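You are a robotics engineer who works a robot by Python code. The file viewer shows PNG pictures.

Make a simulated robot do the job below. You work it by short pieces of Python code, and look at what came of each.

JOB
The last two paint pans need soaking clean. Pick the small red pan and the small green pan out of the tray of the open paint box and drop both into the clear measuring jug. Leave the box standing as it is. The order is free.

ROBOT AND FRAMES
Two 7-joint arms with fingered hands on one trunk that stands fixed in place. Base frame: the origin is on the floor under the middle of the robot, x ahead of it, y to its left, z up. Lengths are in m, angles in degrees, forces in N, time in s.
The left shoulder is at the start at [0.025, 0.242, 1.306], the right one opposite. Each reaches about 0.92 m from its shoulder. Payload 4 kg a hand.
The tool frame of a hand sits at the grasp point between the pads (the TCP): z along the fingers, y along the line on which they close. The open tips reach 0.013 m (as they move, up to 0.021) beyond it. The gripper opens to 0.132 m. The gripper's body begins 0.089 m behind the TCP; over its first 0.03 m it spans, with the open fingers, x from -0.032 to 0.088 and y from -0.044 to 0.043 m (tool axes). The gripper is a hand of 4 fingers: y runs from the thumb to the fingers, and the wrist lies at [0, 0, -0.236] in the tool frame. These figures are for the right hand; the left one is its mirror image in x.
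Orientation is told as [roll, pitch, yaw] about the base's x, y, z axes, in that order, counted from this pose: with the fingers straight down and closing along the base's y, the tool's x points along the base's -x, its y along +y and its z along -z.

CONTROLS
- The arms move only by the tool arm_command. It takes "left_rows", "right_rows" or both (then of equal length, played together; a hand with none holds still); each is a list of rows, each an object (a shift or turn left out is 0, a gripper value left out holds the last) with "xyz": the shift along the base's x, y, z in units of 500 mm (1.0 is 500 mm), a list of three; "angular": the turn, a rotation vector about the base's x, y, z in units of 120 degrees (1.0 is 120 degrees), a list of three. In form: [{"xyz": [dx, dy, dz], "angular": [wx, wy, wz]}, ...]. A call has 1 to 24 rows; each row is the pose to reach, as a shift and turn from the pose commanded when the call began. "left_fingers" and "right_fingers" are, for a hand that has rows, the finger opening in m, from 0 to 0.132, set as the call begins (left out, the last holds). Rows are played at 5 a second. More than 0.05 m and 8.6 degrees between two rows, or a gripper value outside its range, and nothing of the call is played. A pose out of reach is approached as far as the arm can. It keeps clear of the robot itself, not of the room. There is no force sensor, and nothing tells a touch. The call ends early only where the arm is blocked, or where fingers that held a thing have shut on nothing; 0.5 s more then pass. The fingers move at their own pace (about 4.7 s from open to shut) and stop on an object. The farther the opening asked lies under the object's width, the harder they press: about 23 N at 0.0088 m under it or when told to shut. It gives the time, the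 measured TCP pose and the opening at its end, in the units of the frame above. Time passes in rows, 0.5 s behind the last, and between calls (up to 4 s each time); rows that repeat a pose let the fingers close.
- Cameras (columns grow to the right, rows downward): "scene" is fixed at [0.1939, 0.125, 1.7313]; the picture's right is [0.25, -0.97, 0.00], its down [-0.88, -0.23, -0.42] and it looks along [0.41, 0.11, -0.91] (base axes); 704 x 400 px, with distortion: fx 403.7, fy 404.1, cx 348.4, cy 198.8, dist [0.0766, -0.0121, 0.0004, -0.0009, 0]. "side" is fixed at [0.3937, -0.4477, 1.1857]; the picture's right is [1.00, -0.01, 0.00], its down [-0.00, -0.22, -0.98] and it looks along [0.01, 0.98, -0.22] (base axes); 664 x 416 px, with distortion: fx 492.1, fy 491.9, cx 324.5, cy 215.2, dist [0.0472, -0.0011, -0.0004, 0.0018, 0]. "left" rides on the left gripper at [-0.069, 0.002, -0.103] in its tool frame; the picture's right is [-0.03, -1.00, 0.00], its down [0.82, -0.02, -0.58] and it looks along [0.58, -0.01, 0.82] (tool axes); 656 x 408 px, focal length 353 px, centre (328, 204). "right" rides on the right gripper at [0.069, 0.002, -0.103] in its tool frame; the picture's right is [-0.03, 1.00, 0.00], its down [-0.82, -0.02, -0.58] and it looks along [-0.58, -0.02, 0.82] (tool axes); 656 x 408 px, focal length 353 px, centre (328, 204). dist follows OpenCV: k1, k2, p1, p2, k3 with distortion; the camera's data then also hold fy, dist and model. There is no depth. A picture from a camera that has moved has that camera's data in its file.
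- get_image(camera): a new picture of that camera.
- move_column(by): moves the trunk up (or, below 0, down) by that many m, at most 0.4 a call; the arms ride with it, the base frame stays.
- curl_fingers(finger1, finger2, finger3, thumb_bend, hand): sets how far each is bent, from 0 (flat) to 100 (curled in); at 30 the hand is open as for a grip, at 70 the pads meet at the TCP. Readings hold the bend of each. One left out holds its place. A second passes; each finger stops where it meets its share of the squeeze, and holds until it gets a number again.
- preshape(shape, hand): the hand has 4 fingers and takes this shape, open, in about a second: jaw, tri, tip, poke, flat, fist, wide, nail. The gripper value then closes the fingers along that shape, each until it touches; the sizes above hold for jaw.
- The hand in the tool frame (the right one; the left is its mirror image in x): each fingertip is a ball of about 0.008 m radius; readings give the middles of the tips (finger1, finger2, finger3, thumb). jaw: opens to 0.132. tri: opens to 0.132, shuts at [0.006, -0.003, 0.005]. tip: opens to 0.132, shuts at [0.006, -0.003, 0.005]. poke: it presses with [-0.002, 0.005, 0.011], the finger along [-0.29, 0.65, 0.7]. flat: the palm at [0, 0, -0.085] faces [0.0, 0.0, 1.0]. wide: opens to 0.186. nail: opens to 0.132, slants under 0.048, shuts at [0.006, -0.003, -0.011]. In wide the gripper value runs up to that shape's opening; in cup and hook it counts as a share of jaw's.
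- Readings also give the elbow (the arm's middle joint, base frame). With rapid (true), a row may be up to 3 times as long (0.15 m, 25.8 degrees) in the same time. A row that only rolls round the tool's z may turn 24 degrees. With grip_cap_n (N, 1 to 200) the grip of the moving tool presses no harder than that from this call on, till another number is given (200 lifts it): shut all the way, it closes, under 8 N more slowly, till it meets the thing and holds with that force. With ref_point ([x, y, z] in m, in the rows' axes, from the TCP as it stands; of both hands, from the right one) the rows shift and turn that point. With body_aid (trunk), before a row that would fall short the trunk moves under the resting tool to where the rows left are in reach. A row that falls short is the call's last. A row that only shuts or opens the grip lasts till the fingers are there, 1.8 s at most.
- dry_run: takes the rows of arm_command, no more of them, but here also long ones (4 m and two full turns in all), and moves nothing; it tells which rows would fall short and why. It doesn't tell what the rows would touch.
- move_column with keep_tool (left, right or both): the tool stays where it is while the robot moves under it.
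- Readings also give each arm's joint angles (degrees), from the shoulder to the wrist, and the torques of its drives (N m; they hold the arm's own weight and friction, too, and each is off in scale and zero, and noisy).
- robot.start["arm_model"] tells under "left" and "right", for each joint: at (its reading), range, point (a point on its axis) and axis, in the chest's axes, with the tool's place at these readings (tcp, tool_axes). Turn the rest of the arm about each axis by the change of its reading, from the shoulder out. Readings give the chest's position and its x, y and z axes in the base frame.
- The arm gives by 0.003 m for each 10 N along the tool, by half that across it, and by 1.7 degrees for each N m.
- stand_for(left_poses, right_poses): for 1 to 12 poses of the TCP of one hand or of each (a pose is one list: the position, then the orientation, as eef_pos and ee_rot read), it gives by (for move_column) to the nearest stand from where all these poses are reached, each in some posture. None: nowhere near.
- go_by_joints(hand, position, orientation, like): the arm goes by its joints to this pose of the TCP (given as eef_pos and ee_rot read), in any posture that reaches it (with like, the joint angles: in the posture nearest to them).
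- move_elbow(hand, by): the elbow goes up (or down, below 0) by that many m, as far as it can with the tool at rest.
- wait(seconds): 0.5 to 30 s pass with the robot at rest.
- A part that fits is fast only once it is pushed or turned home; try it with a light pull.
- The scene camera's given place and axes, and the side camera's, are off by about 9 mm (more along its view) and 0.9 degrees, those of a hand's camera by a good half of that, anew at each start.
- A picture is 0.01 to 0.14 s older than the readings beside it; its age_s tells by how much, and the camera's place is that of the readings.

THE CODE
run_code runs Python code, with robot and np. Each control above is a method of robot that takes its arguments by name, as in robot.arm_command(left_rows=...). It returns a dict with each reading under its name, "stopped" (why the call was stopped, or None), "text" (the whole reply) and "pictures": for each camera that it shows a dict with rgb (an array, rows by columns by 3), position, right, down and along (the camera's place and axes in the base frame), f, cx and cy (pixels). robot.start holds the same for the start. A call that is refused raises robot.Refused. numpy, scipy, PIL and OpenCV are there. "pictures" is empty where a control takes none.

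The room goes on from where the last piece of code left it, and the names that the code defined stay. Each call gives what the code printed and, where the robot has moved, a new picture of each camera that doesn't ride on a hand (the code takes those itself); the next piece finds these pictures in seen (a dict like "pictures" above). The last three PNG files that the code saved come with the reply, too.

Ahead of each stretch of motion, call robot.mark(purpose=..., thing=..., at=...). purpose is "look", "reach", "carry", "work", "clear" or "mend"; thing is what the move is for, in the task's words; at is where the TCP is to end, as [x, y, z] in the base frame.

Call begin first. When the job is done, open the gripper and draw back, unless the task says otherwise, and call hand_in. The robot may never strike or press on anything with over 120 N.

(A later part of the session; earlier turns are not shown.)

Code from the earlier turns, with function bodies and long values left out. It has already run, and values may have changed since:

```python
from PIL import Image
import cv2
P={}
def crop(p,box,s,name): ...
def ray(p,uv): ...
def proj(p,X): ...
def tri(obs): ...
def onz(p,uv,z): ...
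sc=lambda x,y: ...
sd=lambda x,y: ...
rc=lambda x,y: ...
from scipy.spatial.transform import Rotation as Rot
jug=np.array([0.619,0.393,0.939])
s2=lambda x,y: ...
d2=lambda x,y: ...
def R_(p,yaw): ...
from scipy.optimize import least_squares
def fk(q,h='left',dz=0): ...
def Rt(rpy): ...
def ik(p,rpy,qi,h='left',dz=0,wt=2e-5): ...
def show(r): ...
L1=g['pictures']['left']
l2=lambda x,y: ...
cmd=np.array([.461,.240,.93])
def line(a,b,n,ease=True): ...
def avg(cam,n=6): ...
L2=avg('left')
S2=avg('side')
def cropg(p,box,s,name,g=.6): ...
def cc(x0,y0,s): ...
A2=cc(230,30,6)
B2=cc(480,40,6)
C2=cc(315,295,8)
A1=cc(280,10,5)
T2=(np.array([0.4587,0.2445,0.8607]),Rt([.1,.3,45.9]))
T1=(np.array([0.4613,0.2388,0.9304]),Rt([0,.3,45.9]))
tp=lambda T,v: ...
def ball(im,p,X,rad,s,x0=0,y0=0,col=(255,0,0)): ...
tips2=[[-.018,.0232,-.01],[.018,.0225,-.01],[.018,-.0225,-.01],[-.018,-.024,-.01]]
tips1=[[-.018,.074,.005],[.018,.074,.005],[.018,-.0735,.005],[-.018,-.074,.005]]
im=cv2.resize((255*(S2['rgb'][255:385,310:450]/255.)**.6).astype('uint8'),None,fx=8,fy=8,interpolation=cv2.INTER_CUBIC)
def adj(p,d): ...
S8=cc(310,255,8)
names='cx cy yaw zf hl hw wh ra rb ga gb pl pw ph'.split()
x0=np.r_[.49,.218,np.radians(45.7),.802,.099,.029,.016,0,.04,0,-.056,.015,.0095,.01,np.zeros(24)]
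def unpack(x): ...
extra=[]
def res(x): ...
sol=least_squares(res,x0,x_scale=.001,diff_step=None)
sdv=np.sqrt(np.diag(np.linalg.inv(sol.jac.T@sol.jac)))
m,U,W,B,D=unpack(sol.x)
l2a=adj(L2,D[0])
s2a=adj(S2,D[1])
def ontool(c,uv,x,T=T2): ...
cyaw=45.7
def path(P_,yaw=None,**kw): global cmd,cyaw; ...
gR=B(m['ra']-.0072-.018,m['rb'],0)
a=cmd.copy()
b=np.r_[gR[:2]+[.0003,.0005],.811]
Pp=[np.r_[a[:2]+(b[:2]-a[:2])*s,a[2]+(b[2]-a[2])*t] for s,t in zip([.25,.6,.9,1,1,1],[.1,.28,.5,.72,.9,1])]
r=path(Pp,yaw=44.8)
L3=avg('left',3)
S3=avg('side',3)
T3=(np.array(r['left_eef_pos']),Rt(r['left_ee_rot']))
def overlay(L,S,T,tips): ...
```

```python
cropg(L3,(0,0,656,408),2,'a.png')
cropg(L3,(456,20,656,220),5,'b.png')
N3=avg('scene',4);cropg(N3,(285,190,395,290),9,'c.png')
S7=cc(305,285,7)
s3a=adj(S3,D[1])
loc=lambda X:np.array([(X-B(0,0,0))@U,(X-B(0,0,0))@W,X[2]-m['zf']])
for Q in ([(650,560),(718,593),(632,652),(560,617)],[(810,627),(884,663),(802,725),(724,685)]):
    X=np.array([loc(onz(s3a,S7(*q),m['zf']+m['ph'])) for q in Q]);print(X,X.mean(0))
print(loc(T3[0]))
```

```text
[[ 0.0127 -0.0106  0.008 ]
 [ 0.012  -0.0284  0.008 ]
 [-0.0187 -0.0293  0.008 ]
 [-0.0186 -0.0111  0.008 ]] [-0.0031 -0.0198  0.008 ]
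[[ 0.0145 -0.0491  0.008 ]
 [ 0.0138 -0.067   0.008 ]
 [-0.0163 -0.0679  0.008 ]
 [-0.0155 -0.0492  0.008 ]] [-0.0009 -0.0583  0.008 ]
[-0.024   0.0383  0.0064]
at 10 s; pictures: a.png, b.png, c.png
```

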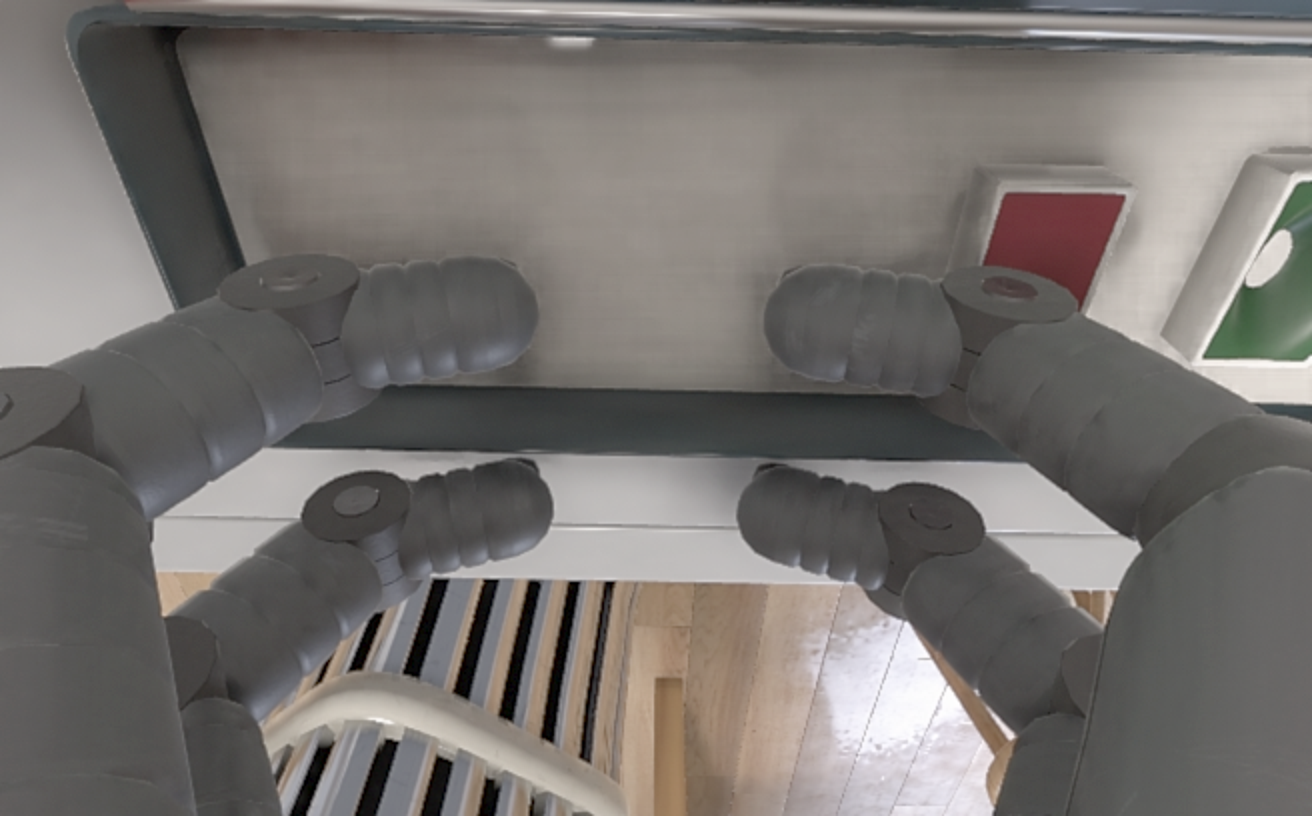

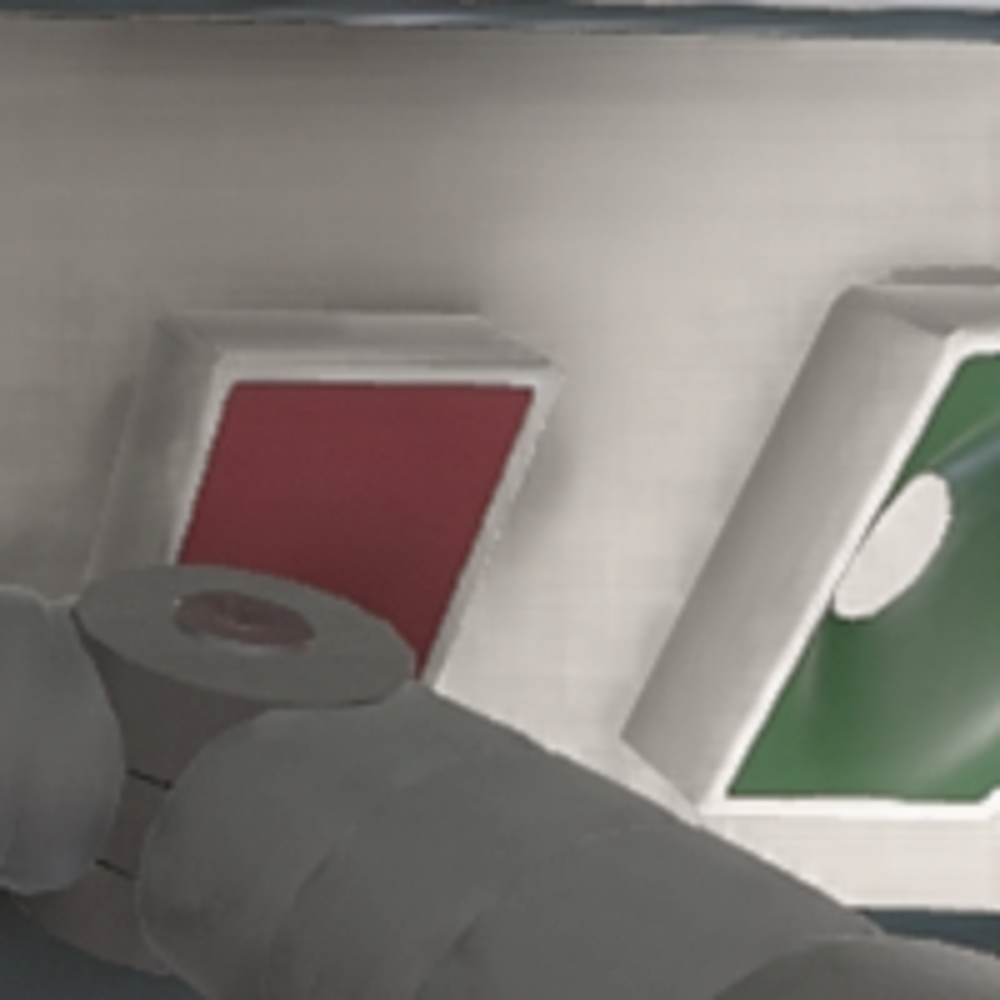

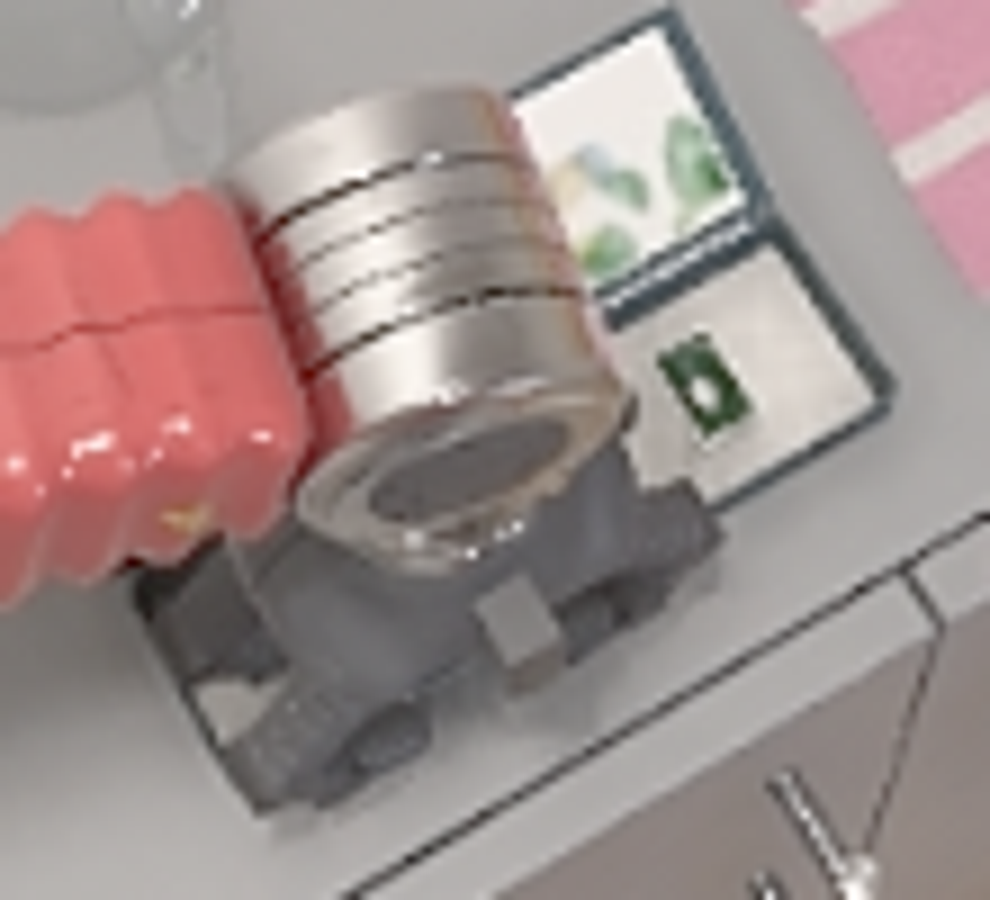

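```python
m['ra'],m['rb']=-.003,-.020
gR=B(-.0268,m['rb']+.004,0);print(gR)
robot.mark(purpose='mend',thing='small red pan',at=[float(gR[0]),float(gR[1]),.855])
a=cmd.copy();b=np.r_[gR[:2],.858]
Pp=[np.r_[a[:2]+(b[:2]-a[:2])*s,a[2]+(b[2]-a[2])*t] for s,t in zip([.03,.2,.5,.82,1],[.2,.5,.78,.95,1])]
r=path(Pp)
r=robot.preshape(shape='tip',hand='left');show(r)
robot.mark(purpose='reach',thing='small red pan',at=[float(gR[0]),float(gR[1]),.818])
r=path(line(cmd,np.r_[cmd[:2],.847],17),left_fingers=.029)
L4=avg('left',3);S4=avg('side',3);T4=(np.array(r['left_eef_pos']),Rt(r['left_ee_rot']));tips4=r['left_fingertips']
overlay(L4,S4,T4,tips4);cropg(L4,(0,0,656,408),2,'c.png');print(loc(T4[0]))
```

```text
[0.4822 0.1883 0.8044]
stopped None
time 11.5
left_eef_pos [0.4839, 0.1871, 0.8589]
left_ee_rot [0.1, 0.0, 44.9]
left_width 0.0312
left_shape nail
left_bend [65.0, 65.0, 65.0, 50.0]
left_fingertips [[-0.0182, 0.0232, -0.0102], [0.018, 0.0222, -0.0098], [0.0175, -0.0224, -0.01], [-0.0182, -0.0241, -0.0099]]
left_joint angles [59.8, 38.5, -80.3, 94.9, -115.2, 82.0, 11.1]
left_joint torques [17.75, 2.36, 8.38, 4.3, -0.06, -0.06, 0.19]
stopped None
time 12.4
left_eef_pos [0.4836, 0.1873, 0.8586]
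left_ee_rot [0.0, 0.0, 44.9]
left_width 0.1256
left_shape tip
left_bend [32.0, 32.0, 32.0, 32.0]
left_fingertips [[-0.0181, 0.0719, 0.0063], [0.018, 0.0709, 0.0061], [0.0177, -0.0713, 0.0062], [-0.0179, -0.0724, 0.0065]]
left_joint angles [59.7, 38.5, -80.3, 95.0, -115.2, 81.9, 11.1]
left_joint torques [17.7, 2.34, 8.5, 4.17, -0.04, -0.02, 0.12]
stopped None
time 18.0
left_eef_pos [0.4821, 0.187, 0.8483]
left_ee_rot [0.0, 0.0, 44.9]
left_width 0.0294
left_shape tip
left_bend [61.0, 61.0, 61.0, 61.0]
left_fingertips [[-0.0183, 0.0227, 0.0047], [0.0177, 0.0221, 0.0048], [0.0176, -0.0214, 0.0045], [-0.0181, -0.0227, 0.0047]]
left_joint angles [58.8, 38.2, -80.7, 94.1, -116.0, 80.7, 10.9]
left_joint torques [17.06, 1.42, 8.0, 4.01, -0.12, -0.12, 0.2]
[-0.0278 -0.0168  0.0439]
at 18 s; pictures: scene, side, a.png, b.png, c.png
```

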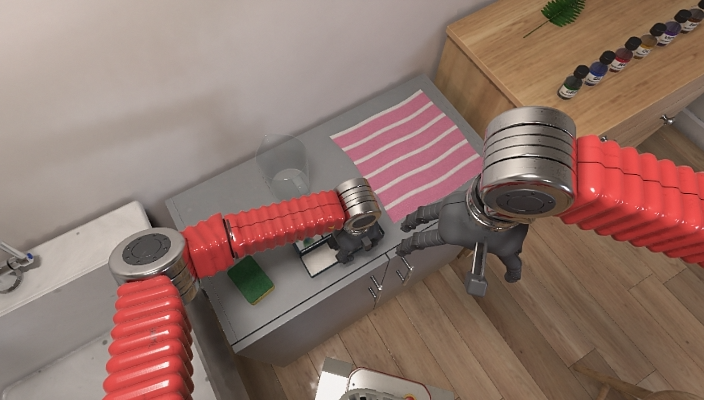

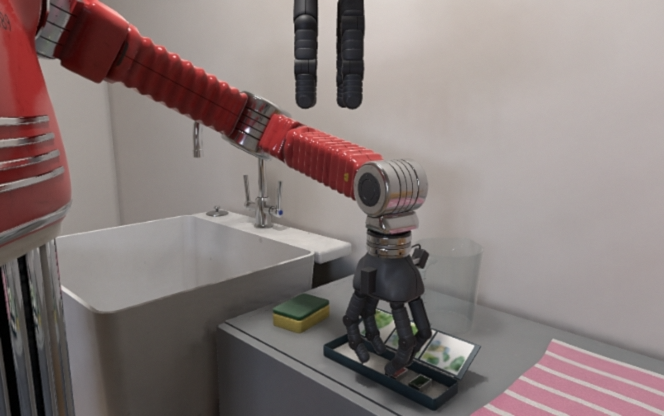

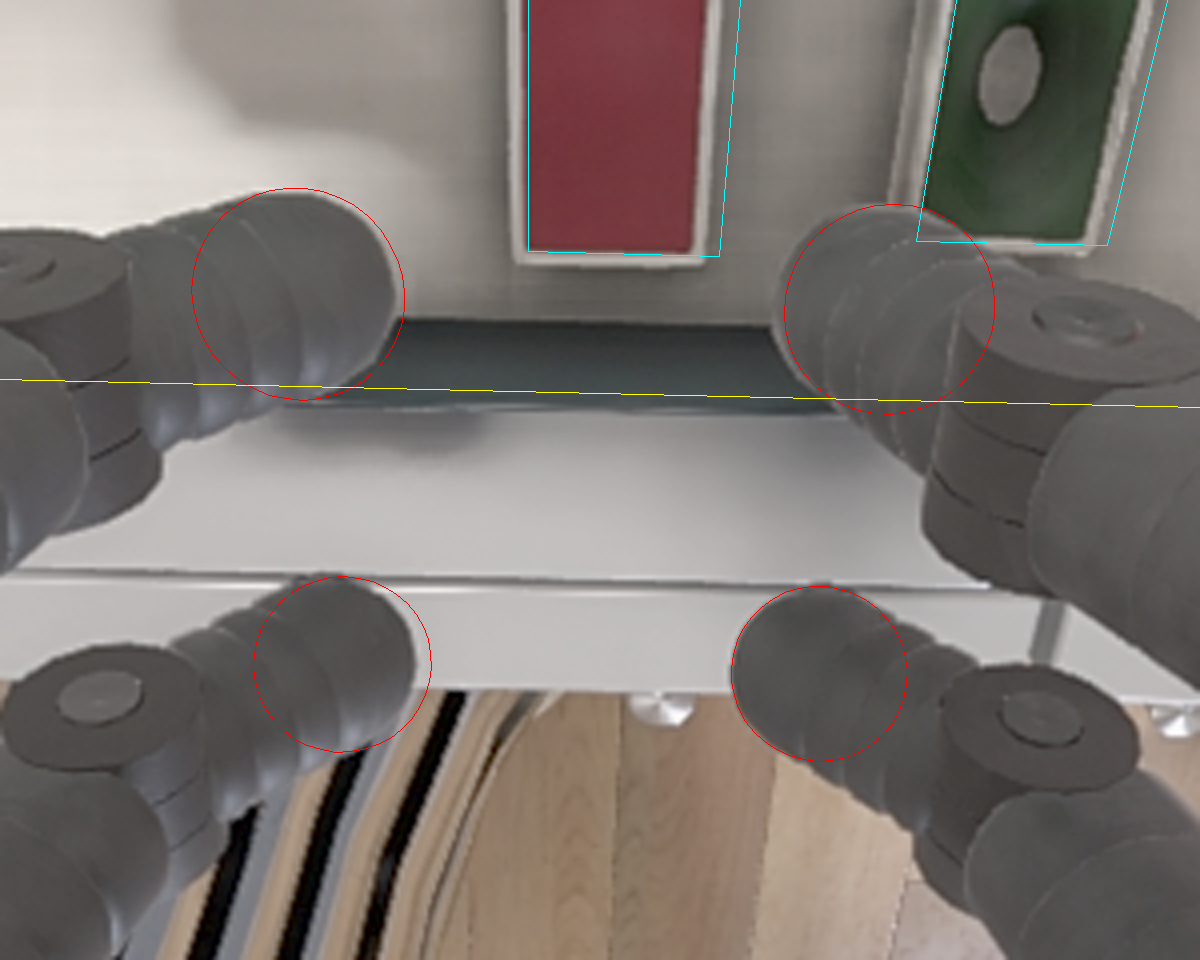

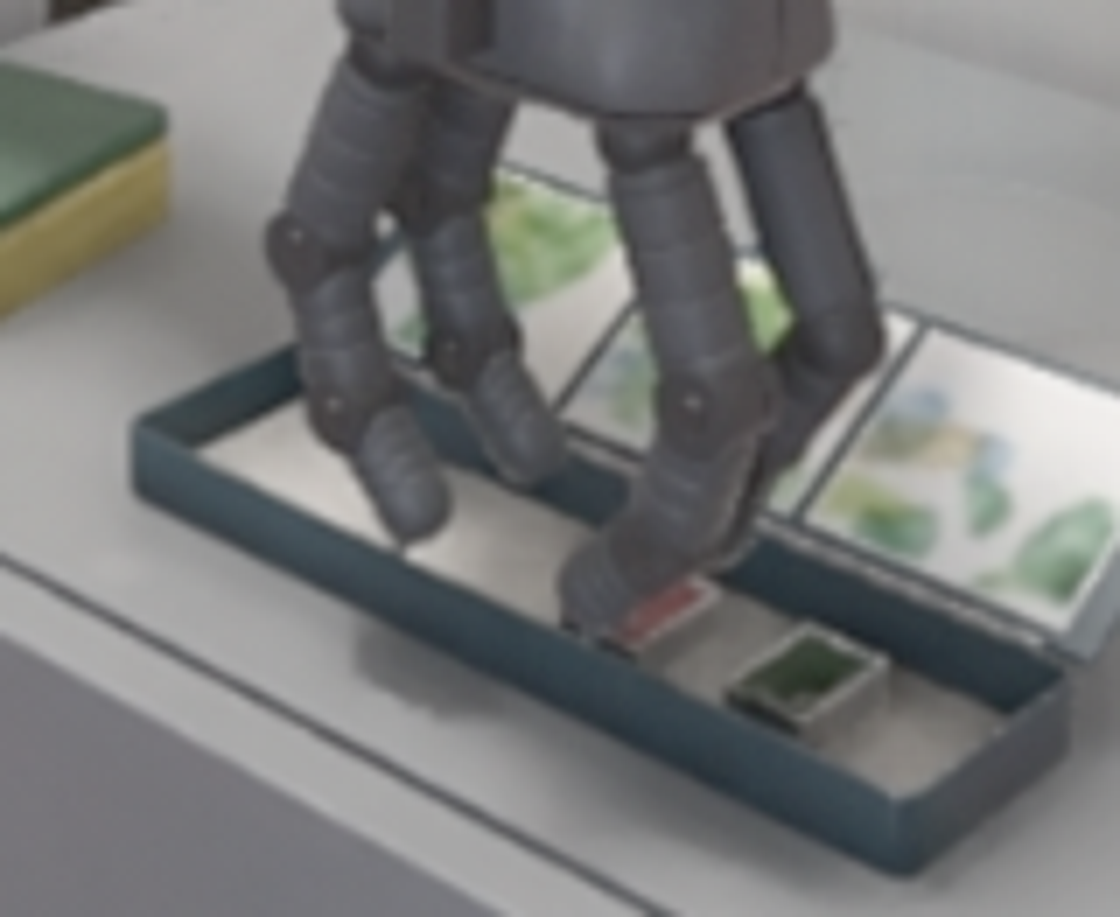

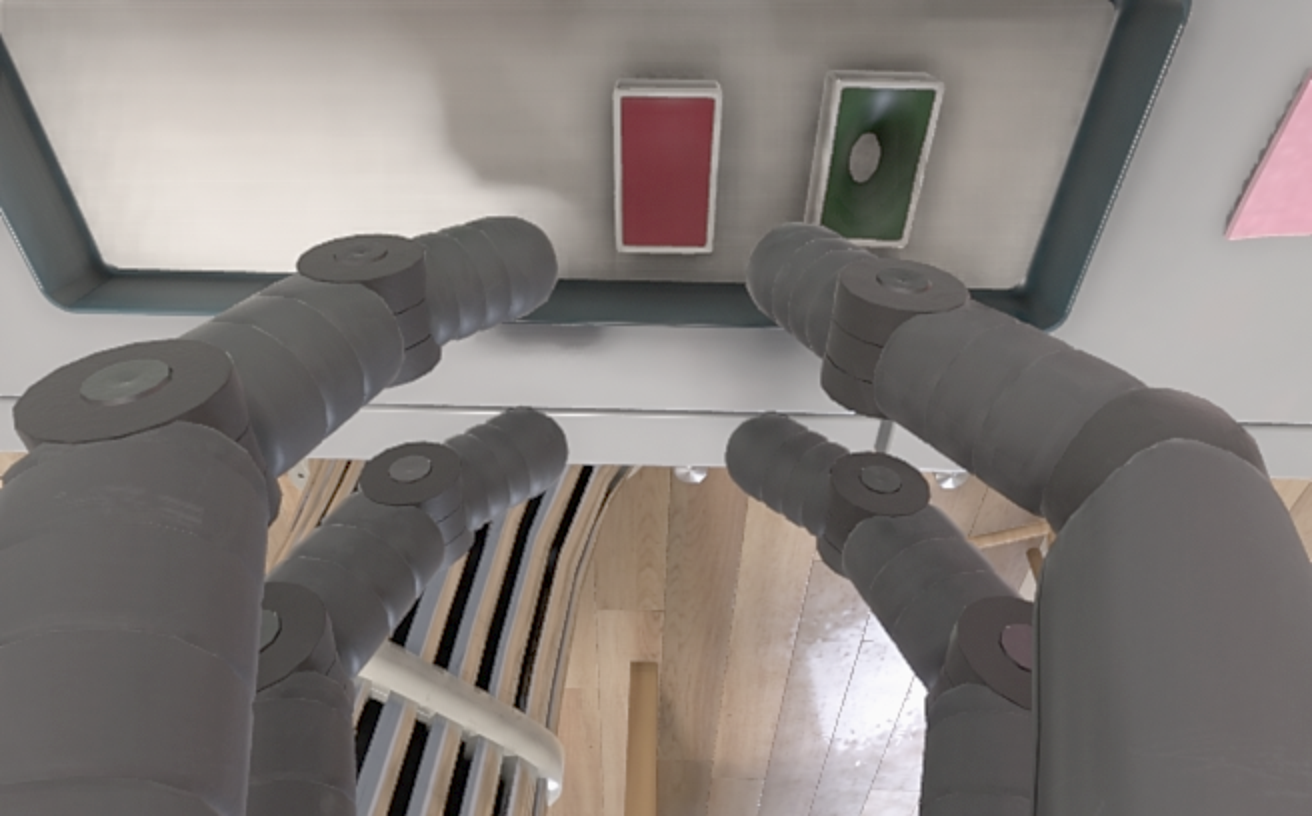

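```python
c4=adj(L4,D[0])
def intool(c,uv,T,z):
    o,v=ray(c,uv);o=T[1].T@(o-T[0]);v=T[1].T@v;return o+v*(z-o[2])/v[2]
for zf in (.0424,.0439,.0454):
    print('floor at tool z',zf)
    for Q in ([(614,90),(722,91),(713,253),(617,252)],[(833,81),(944,84),(905,248),(808,245)]):
        X=np.array([intool(c4,l2(*q),T4,zf-.008) for q in Q]);print(X.mean(0),X[0]-X[1],X[3]-X[0])
    print('ends',intool(c4,l2(80,215),T4,zf),intool(c4,l2(1070,150),T4,zf),'front',intool(c4,l2(650,281),T4,zf),intool(c4,l2(650,326),T4,zf-.0164))
print(ontool(c4,l2(902,279),-.028,T4),ontool(c4,l2(360,254),-.028,T4),ontool(c4,l2(880,479),.008,T4))
```

```text
floor at tool z 0.0424
[-0.0239 -0.0017  0.0344] [0.0003 0.0186 0.    ] [ 0.0294 -0.0003  0.    ]
[-0.0261 -0.0394  0.0344] [-0.      0.0192  0.    ] [ 0.0295 -0.      0.    ]
ends [-0.0112  0.1157  0.0424] [-0.0285 -0.0793  0.0424] front [0.0005 0.0008 0.0424] [0.0026 0.0008 0.026 ]
floor at tool z 0.0439
[-0.0235 -0.0018  0.0359] [0.0003 0.0189 0.    ] [ 0.0298 -0.0003  0.    ]
[-0.0257 -0.0398  0.0359] [-0.      0.0194  0.    ] [ 0.0298 -0.      0.    ]
ends [-0.0106  0.1169  0.0439] [-0.0281 -0.0802  0.0439] front [0.0012 0.0008 0.0439] [0.0034 0.0007 0.0275]
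floor at tool z 0.0454
[-0.0231 -0.0018  0.0374] [0.0003 0.0191 0.    ] [ 0.0301 -0.0003  0.    ]
[-0.0252 -0.0403  0.0374] [-0.      0.0196  0.    ] [ 0.0301 -0.      0.    ]
ends [-0.0101  0.1181  0.0454] [-0.0278 -0.081   0.0454] front [0.0019 0.0008 0.0454] [0.0042 0.0007 0.029 ]
[-0.028  -0.029  -0.0186] [-0.028   0.0369 -0.0145] [ 0.008  -0.0353 -0.0129]
at 18 s; pictures: none, as the robot has not moved
```

```python
a=cmd.copy();b=a+.002*W+.0008*U;b[2]=.8170
Pp=[np.r_[a[:2]+(b[:2]-a[:2])*s,a[2]+(b[2]-a[2])*t] for s,t in zip([.4,.8,1,1,1,1,1,1],[.12,.32,.52,.68,.8,.9,.96,1])]
r=path(Pp)
def look(r):
    L=avg('left',3);S=avg('side',3);T=(np.array(r['left_eef_pos']),Rt(r['left_ee_rot']))
    cropg(L,(0,0,656,408),2,'a.png');print(loc(T[0]),loc(cmd));return L,S,T
L5,S5,T5=look(r);cropg(S5,(305,285,465,416),7,'b.png')
```

```text
stopped None
time 19.7
left_eef_pos [0.4818, 0.1891, 0.8191]
left_ee_rot [0.0, 0.0, 44.9]
left_width 0.0295
left_shape tip
left_bend [61.0, 61.0, 61.0, 61.0]
left_fingertips [[-0.0183, 0.0227, 0.0047], [0.0177, 0.0221, 0.0048], [0.0176, -0.0214, 0.0045], [-0.0181, -0.0227, 0.0047]]
left_joint angles [56.7, 37.1, -81.6, 90.8, -117.7, 77.7, 9.6]
left_joint torques [16.05, 2.19, 7.16, 3.72, -0.21, -0.24, 0.17]
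[-0.0265 -0.0151  0.0147] [-0.026  -0.014   0.0126]
at 20 s; pictures: scene, side, a.png, b.png
```

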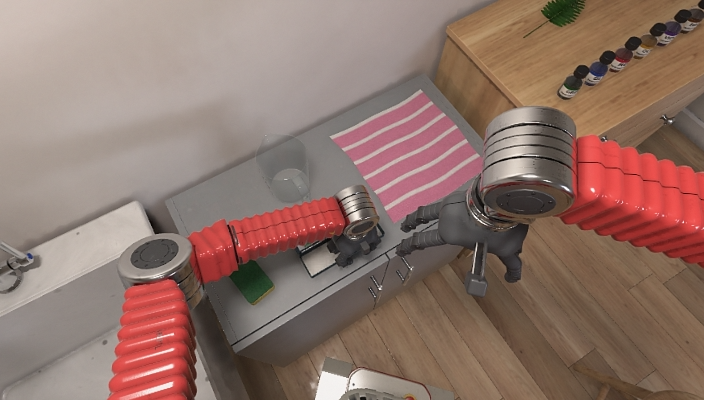

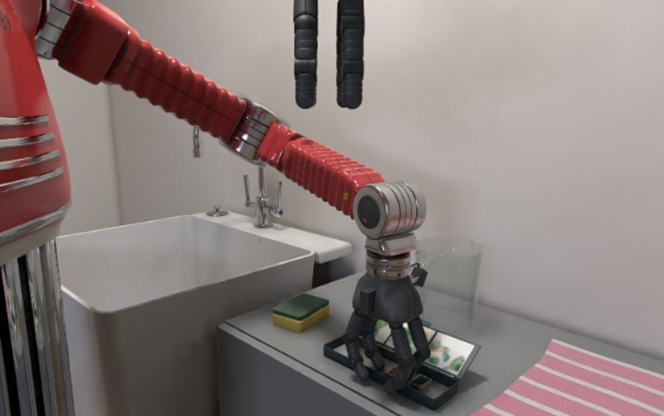

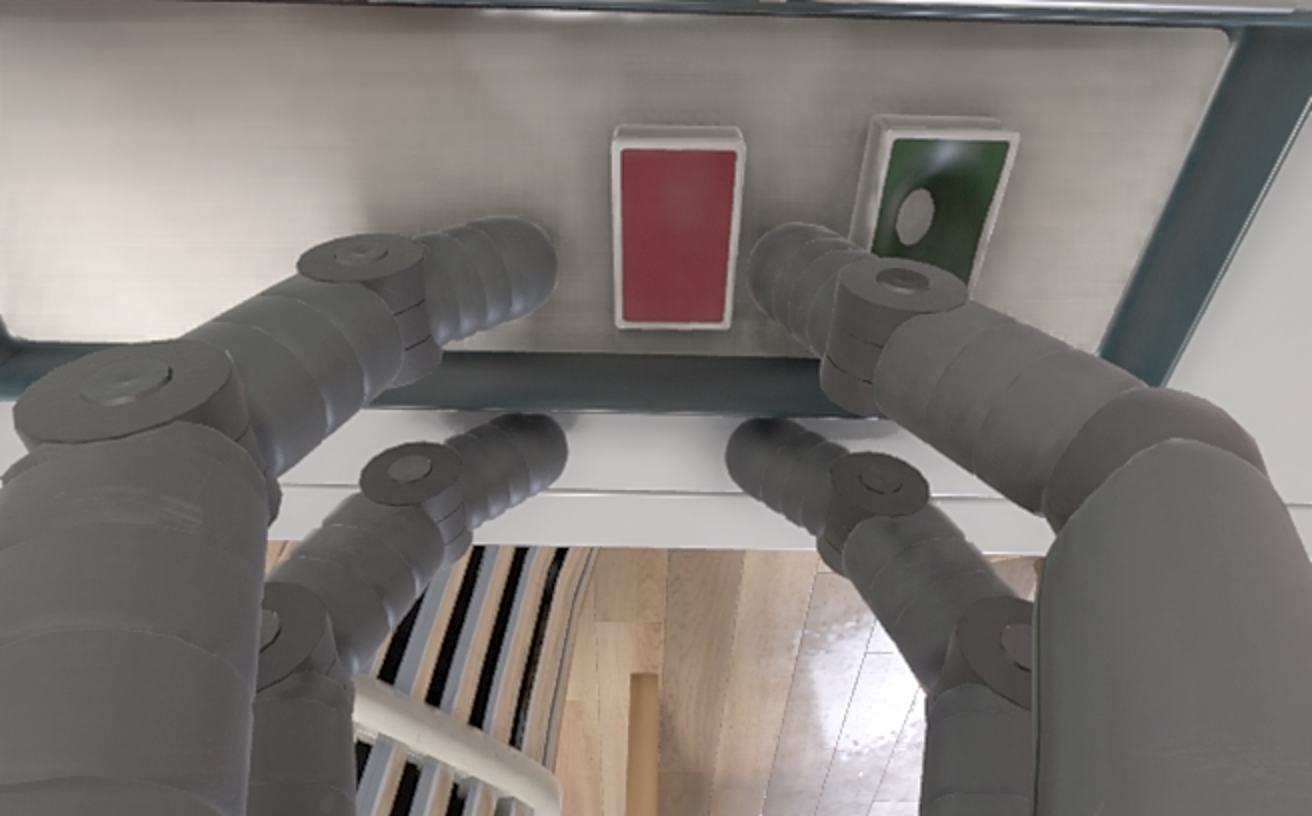

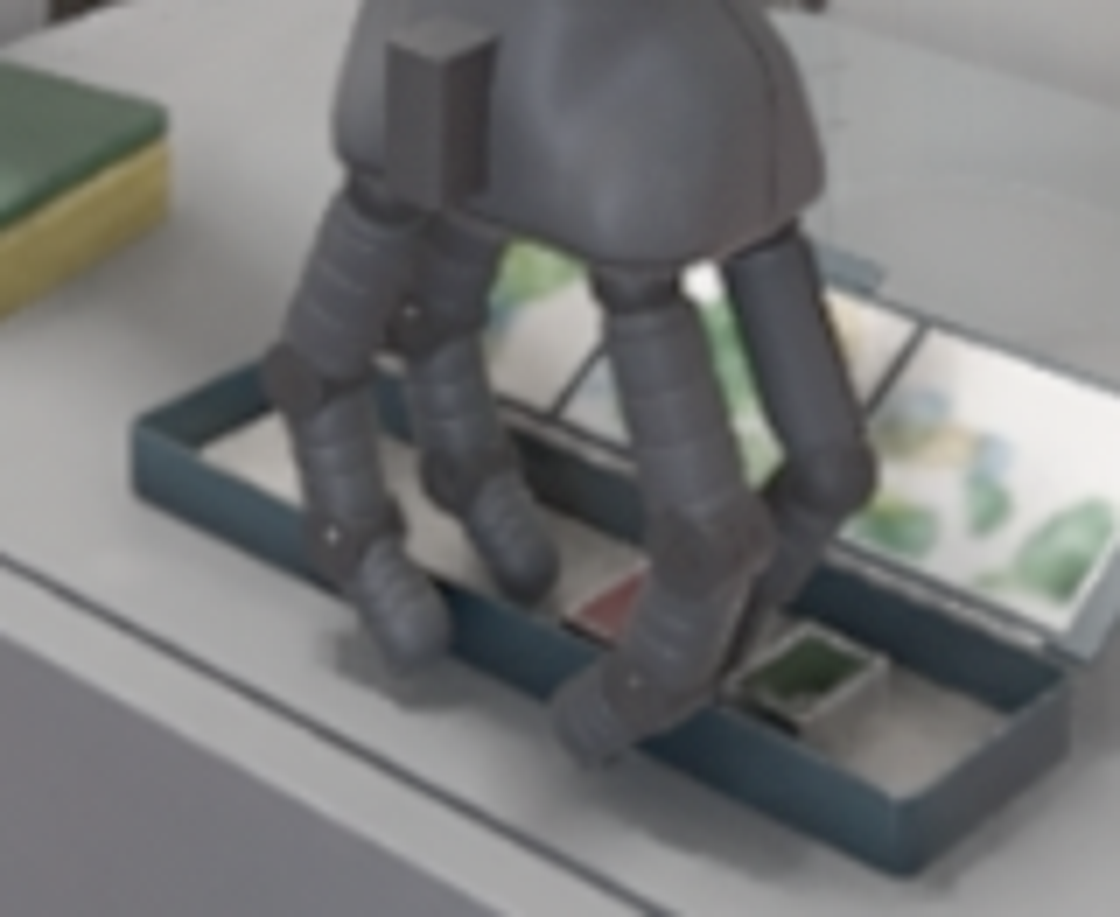

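```python
c5=adj(L5,D[0])
for zf in (.0127,.0147,.0167):
    X=np.array([intool(c5,l2(*q),T5,zf-.008) for q in [(610,141),(747,143),(731,330),(615,328)]]);print(zf,X.mean(0),X[0]-X[1],X[3]-X[0])
    print('  green corners',intool(c5,l2(886,131),T5,zf-.008),intool(c5,l2(1021,133),T5,zf-.008),'ends',intool(c5,l2(10,335),T5,zf)-intool(c5,l2(1105,335),T5,zf))
d=np.abs(L5['rgb'].astype(float)-L4['rgb']).mean(2)
Image.fromarray(np.clip(d*6,0,255).astype('uint8')).resize((1312,816)).save('a.png')
```

```text
0.0127 [-0.0231 -0.0021  0.0047] [0.0002 0.0191 0.    ] [ 0.0292 -0.0005  0.    ]
  green corners [-0.04   -0.0304  0.0047] [-0.0402 -0.0492  0.0047] ends [0.0046 0.1927 0.    ]
0.0147 [-0.0224 -0.0022  0.0067] [0.0002 0.0194 0.    ] [ 0.0298 -0.0005  0.    ]
  green corners [-0.0396 -0.0311  0.0067] [-0.0398 -0.0502  0.0067] ends [0.0047 0.1962 0.    ]
0.0167 [-0.0216 -0.0022  0.0087] [0.0002 0.0198 0.    ] [ 0.0304 -0.0005  0.    ]
  green corners [-0.0391 -0.0317  0.0087] [-0.0393 -0.0512  0.0087] ends [ 0.0048  0.1997 -0.    ]
at 20 s; pictures: a.png
```

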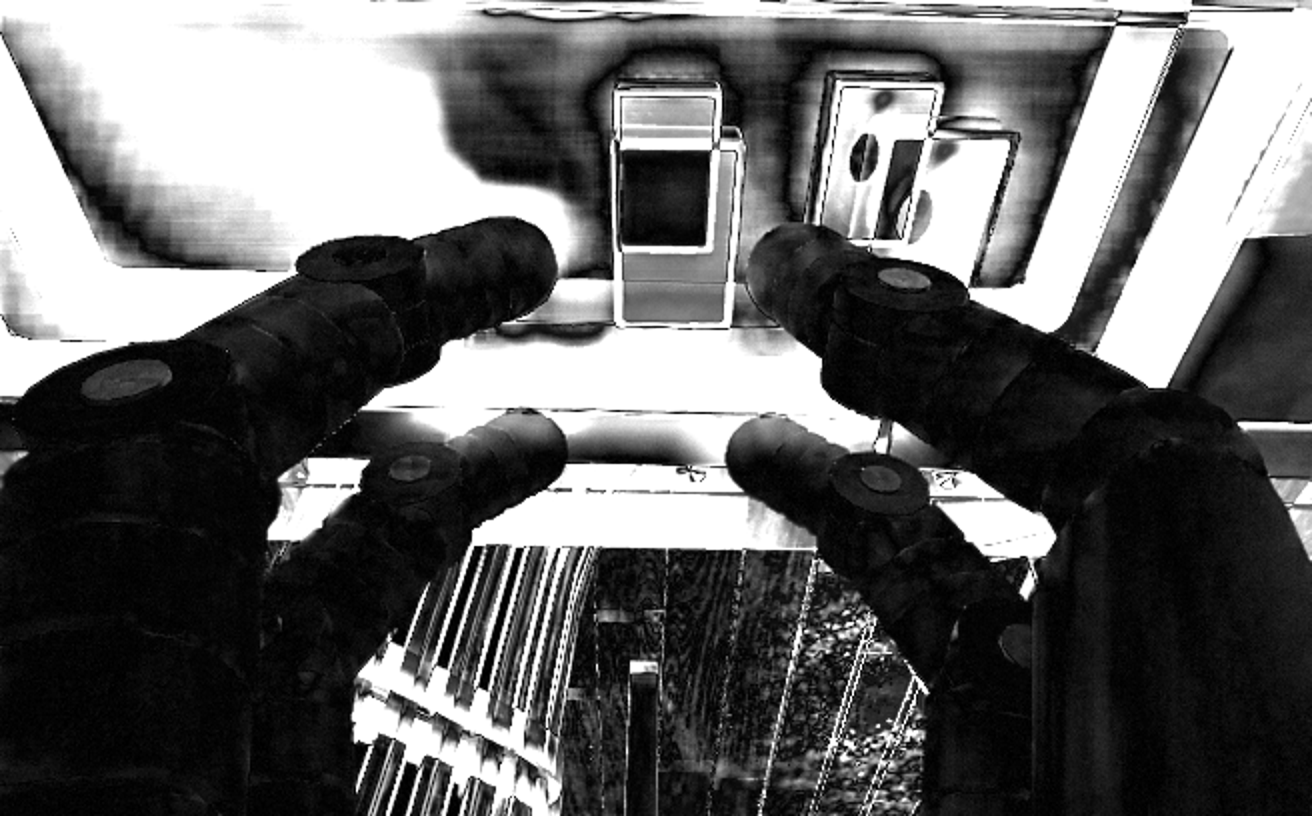

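```python
b=cmd+[0,0,-.0018]
r=path([b]*7,left_fingers=0.0,grip_cap_n=5)
print(r['text'][:200])
L6,S6,T6=look(r);cropg(S6,(305,285,465,416),7,'b.png')
```

```text
stopped None
time 21.6
left_eef_pos [0.4816, 0.1899, 0.818]
left_ee_rot [-0.2, -0.2, 44.9]
left_width 0.0112
left_shape tip
left_bend [66.0, 71.0, 71.0, 65.0]
left_fingertips [[-0.0177, 0.0161, 0.0037], [0.0186, 0.006, 0.0052], [0.0185, -0.0067, 0.0051], [-0.0174, -0.0151, 0.0046]]
left_joint angles [56.6, 37.2, -81.7, 90.8, -117.9, 77.5, 9.6]
left_joint torques [15.57, 2.66, 6.46, 3.53, 0.04, 0.11, 0.15]
time: 21.6
left_eef_pos: [0.4816, 0.1899, 0.818]
left_ee_rot: [-0.2, -0.2, 44.9]
left_width: 0.0112
left_shape: tip
left_bend: [66.0, 71.0, 71.0, 65.0]
left_fingertips: [[-0.0177, 0.0161, 0.0037], [0.
[-0.0261 -0.0144  0.0136] [-0.026  -0.014   0.0108]
at 22 s; pictures: scene, side, a.png, b.png
```

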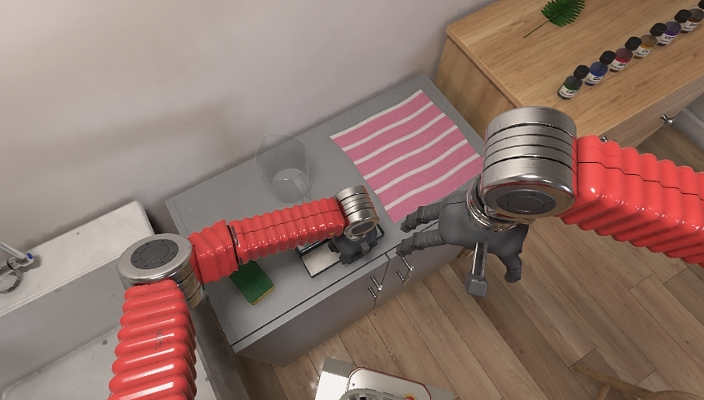

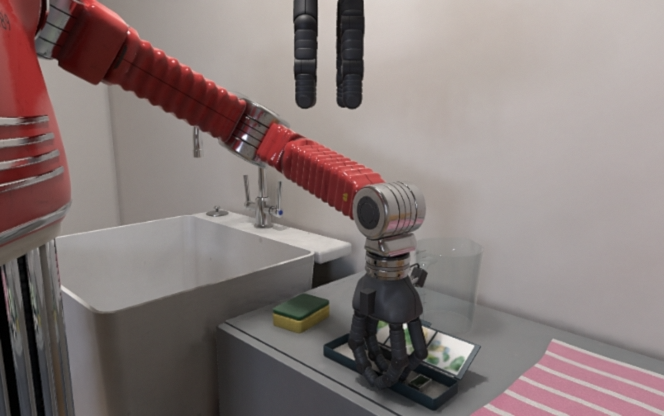

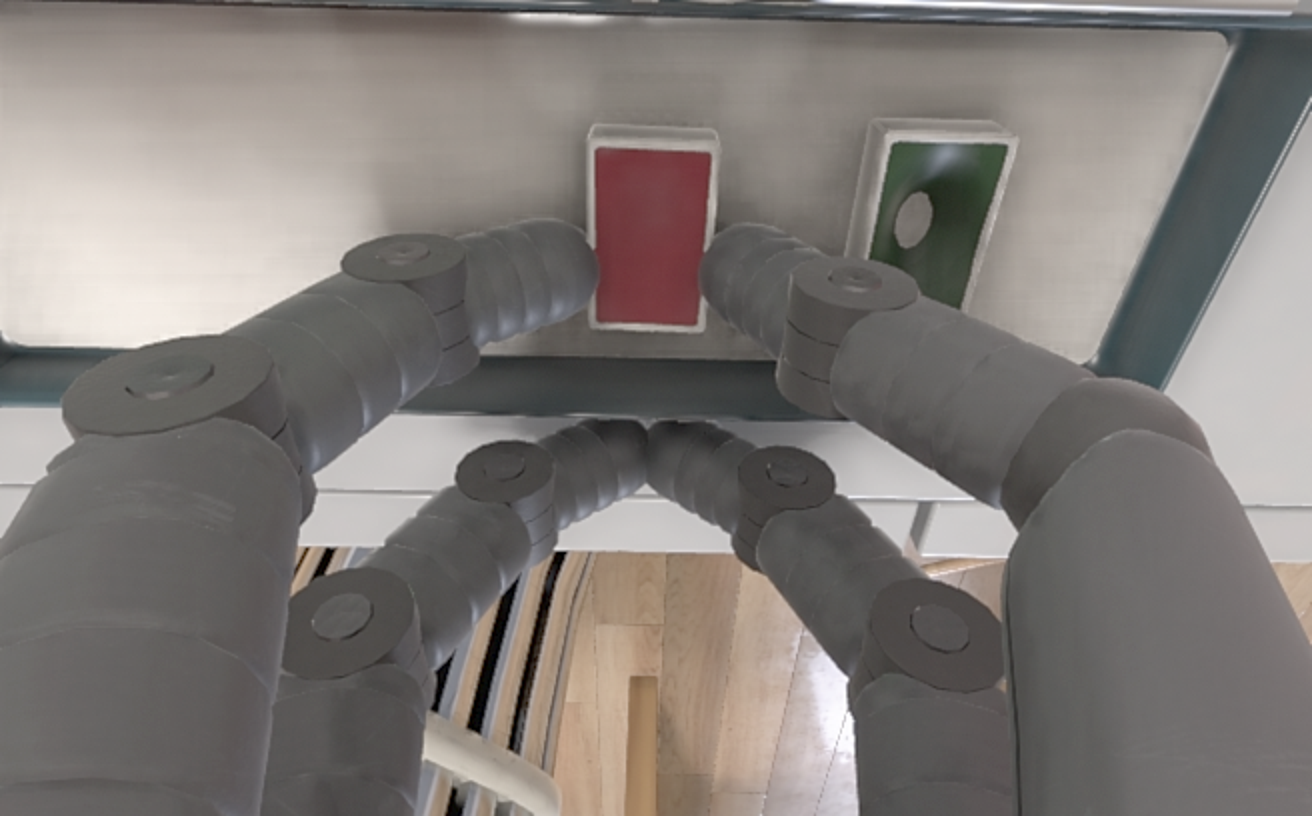

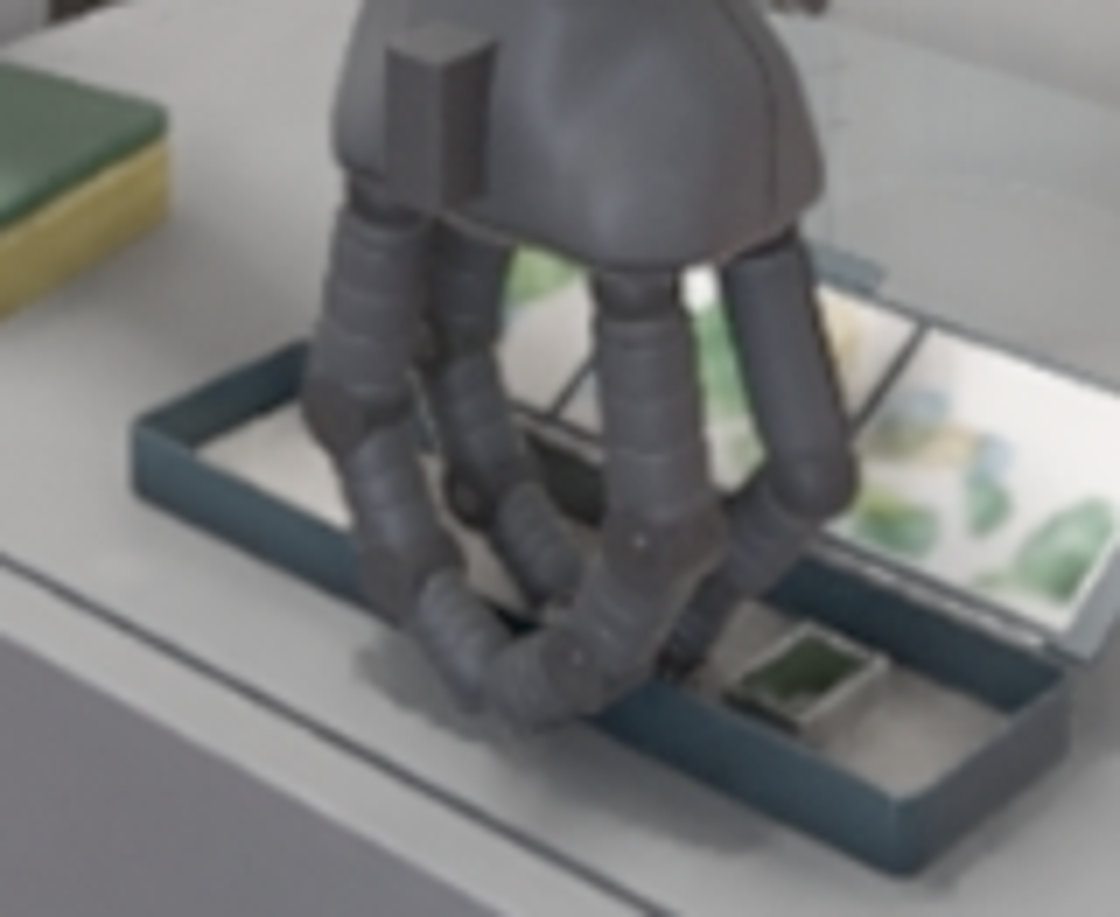

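```python
drop=np.r_[(jug-.024*U)[:2],.96];print(drop)
robot.mark(purpose='carry',thing='small red pan',at=[float(v) for v in drop])
r=path([cmd+[0,0,z] for z in (.005,.012,.02,.028,.036,.046,.056)])
L7,S7p,T7=look(r);cropg(S7p,(320,250,500,416),6,'b.png')
```

```text
[0.602  0.3761 0.96  ]
stopped None
time 23.5
left_eef_pos [0.4822, 0.1892, 0.8697]
left_ee_rot [-0.1, 0.1, 45.0]
left_width 0.0105
left_shape tip
left_bend [65.0, 71.0, 71.0, 65.0]
left_fingertips [[-0.0182, 0.0151, 0.0046], [0.0186, 0.006, 0.0052], [0.0185, -0.0067, 0.0051], [-0.0174, -0.0151, 0.0046]]
left_joint angles [60.2, 39.4, -79.6, 96.4, -114.6, 83.0, 11.3]
left_joint torques [18.18, 1.42, 8.56, 3.78, 0.01, 0.08, 0.11]
[-0.0262 -0.0153  0.0653] [-0.026  -0.014   0.0668]
at 23 s; pictures: scene, side, a.png, b.png
```

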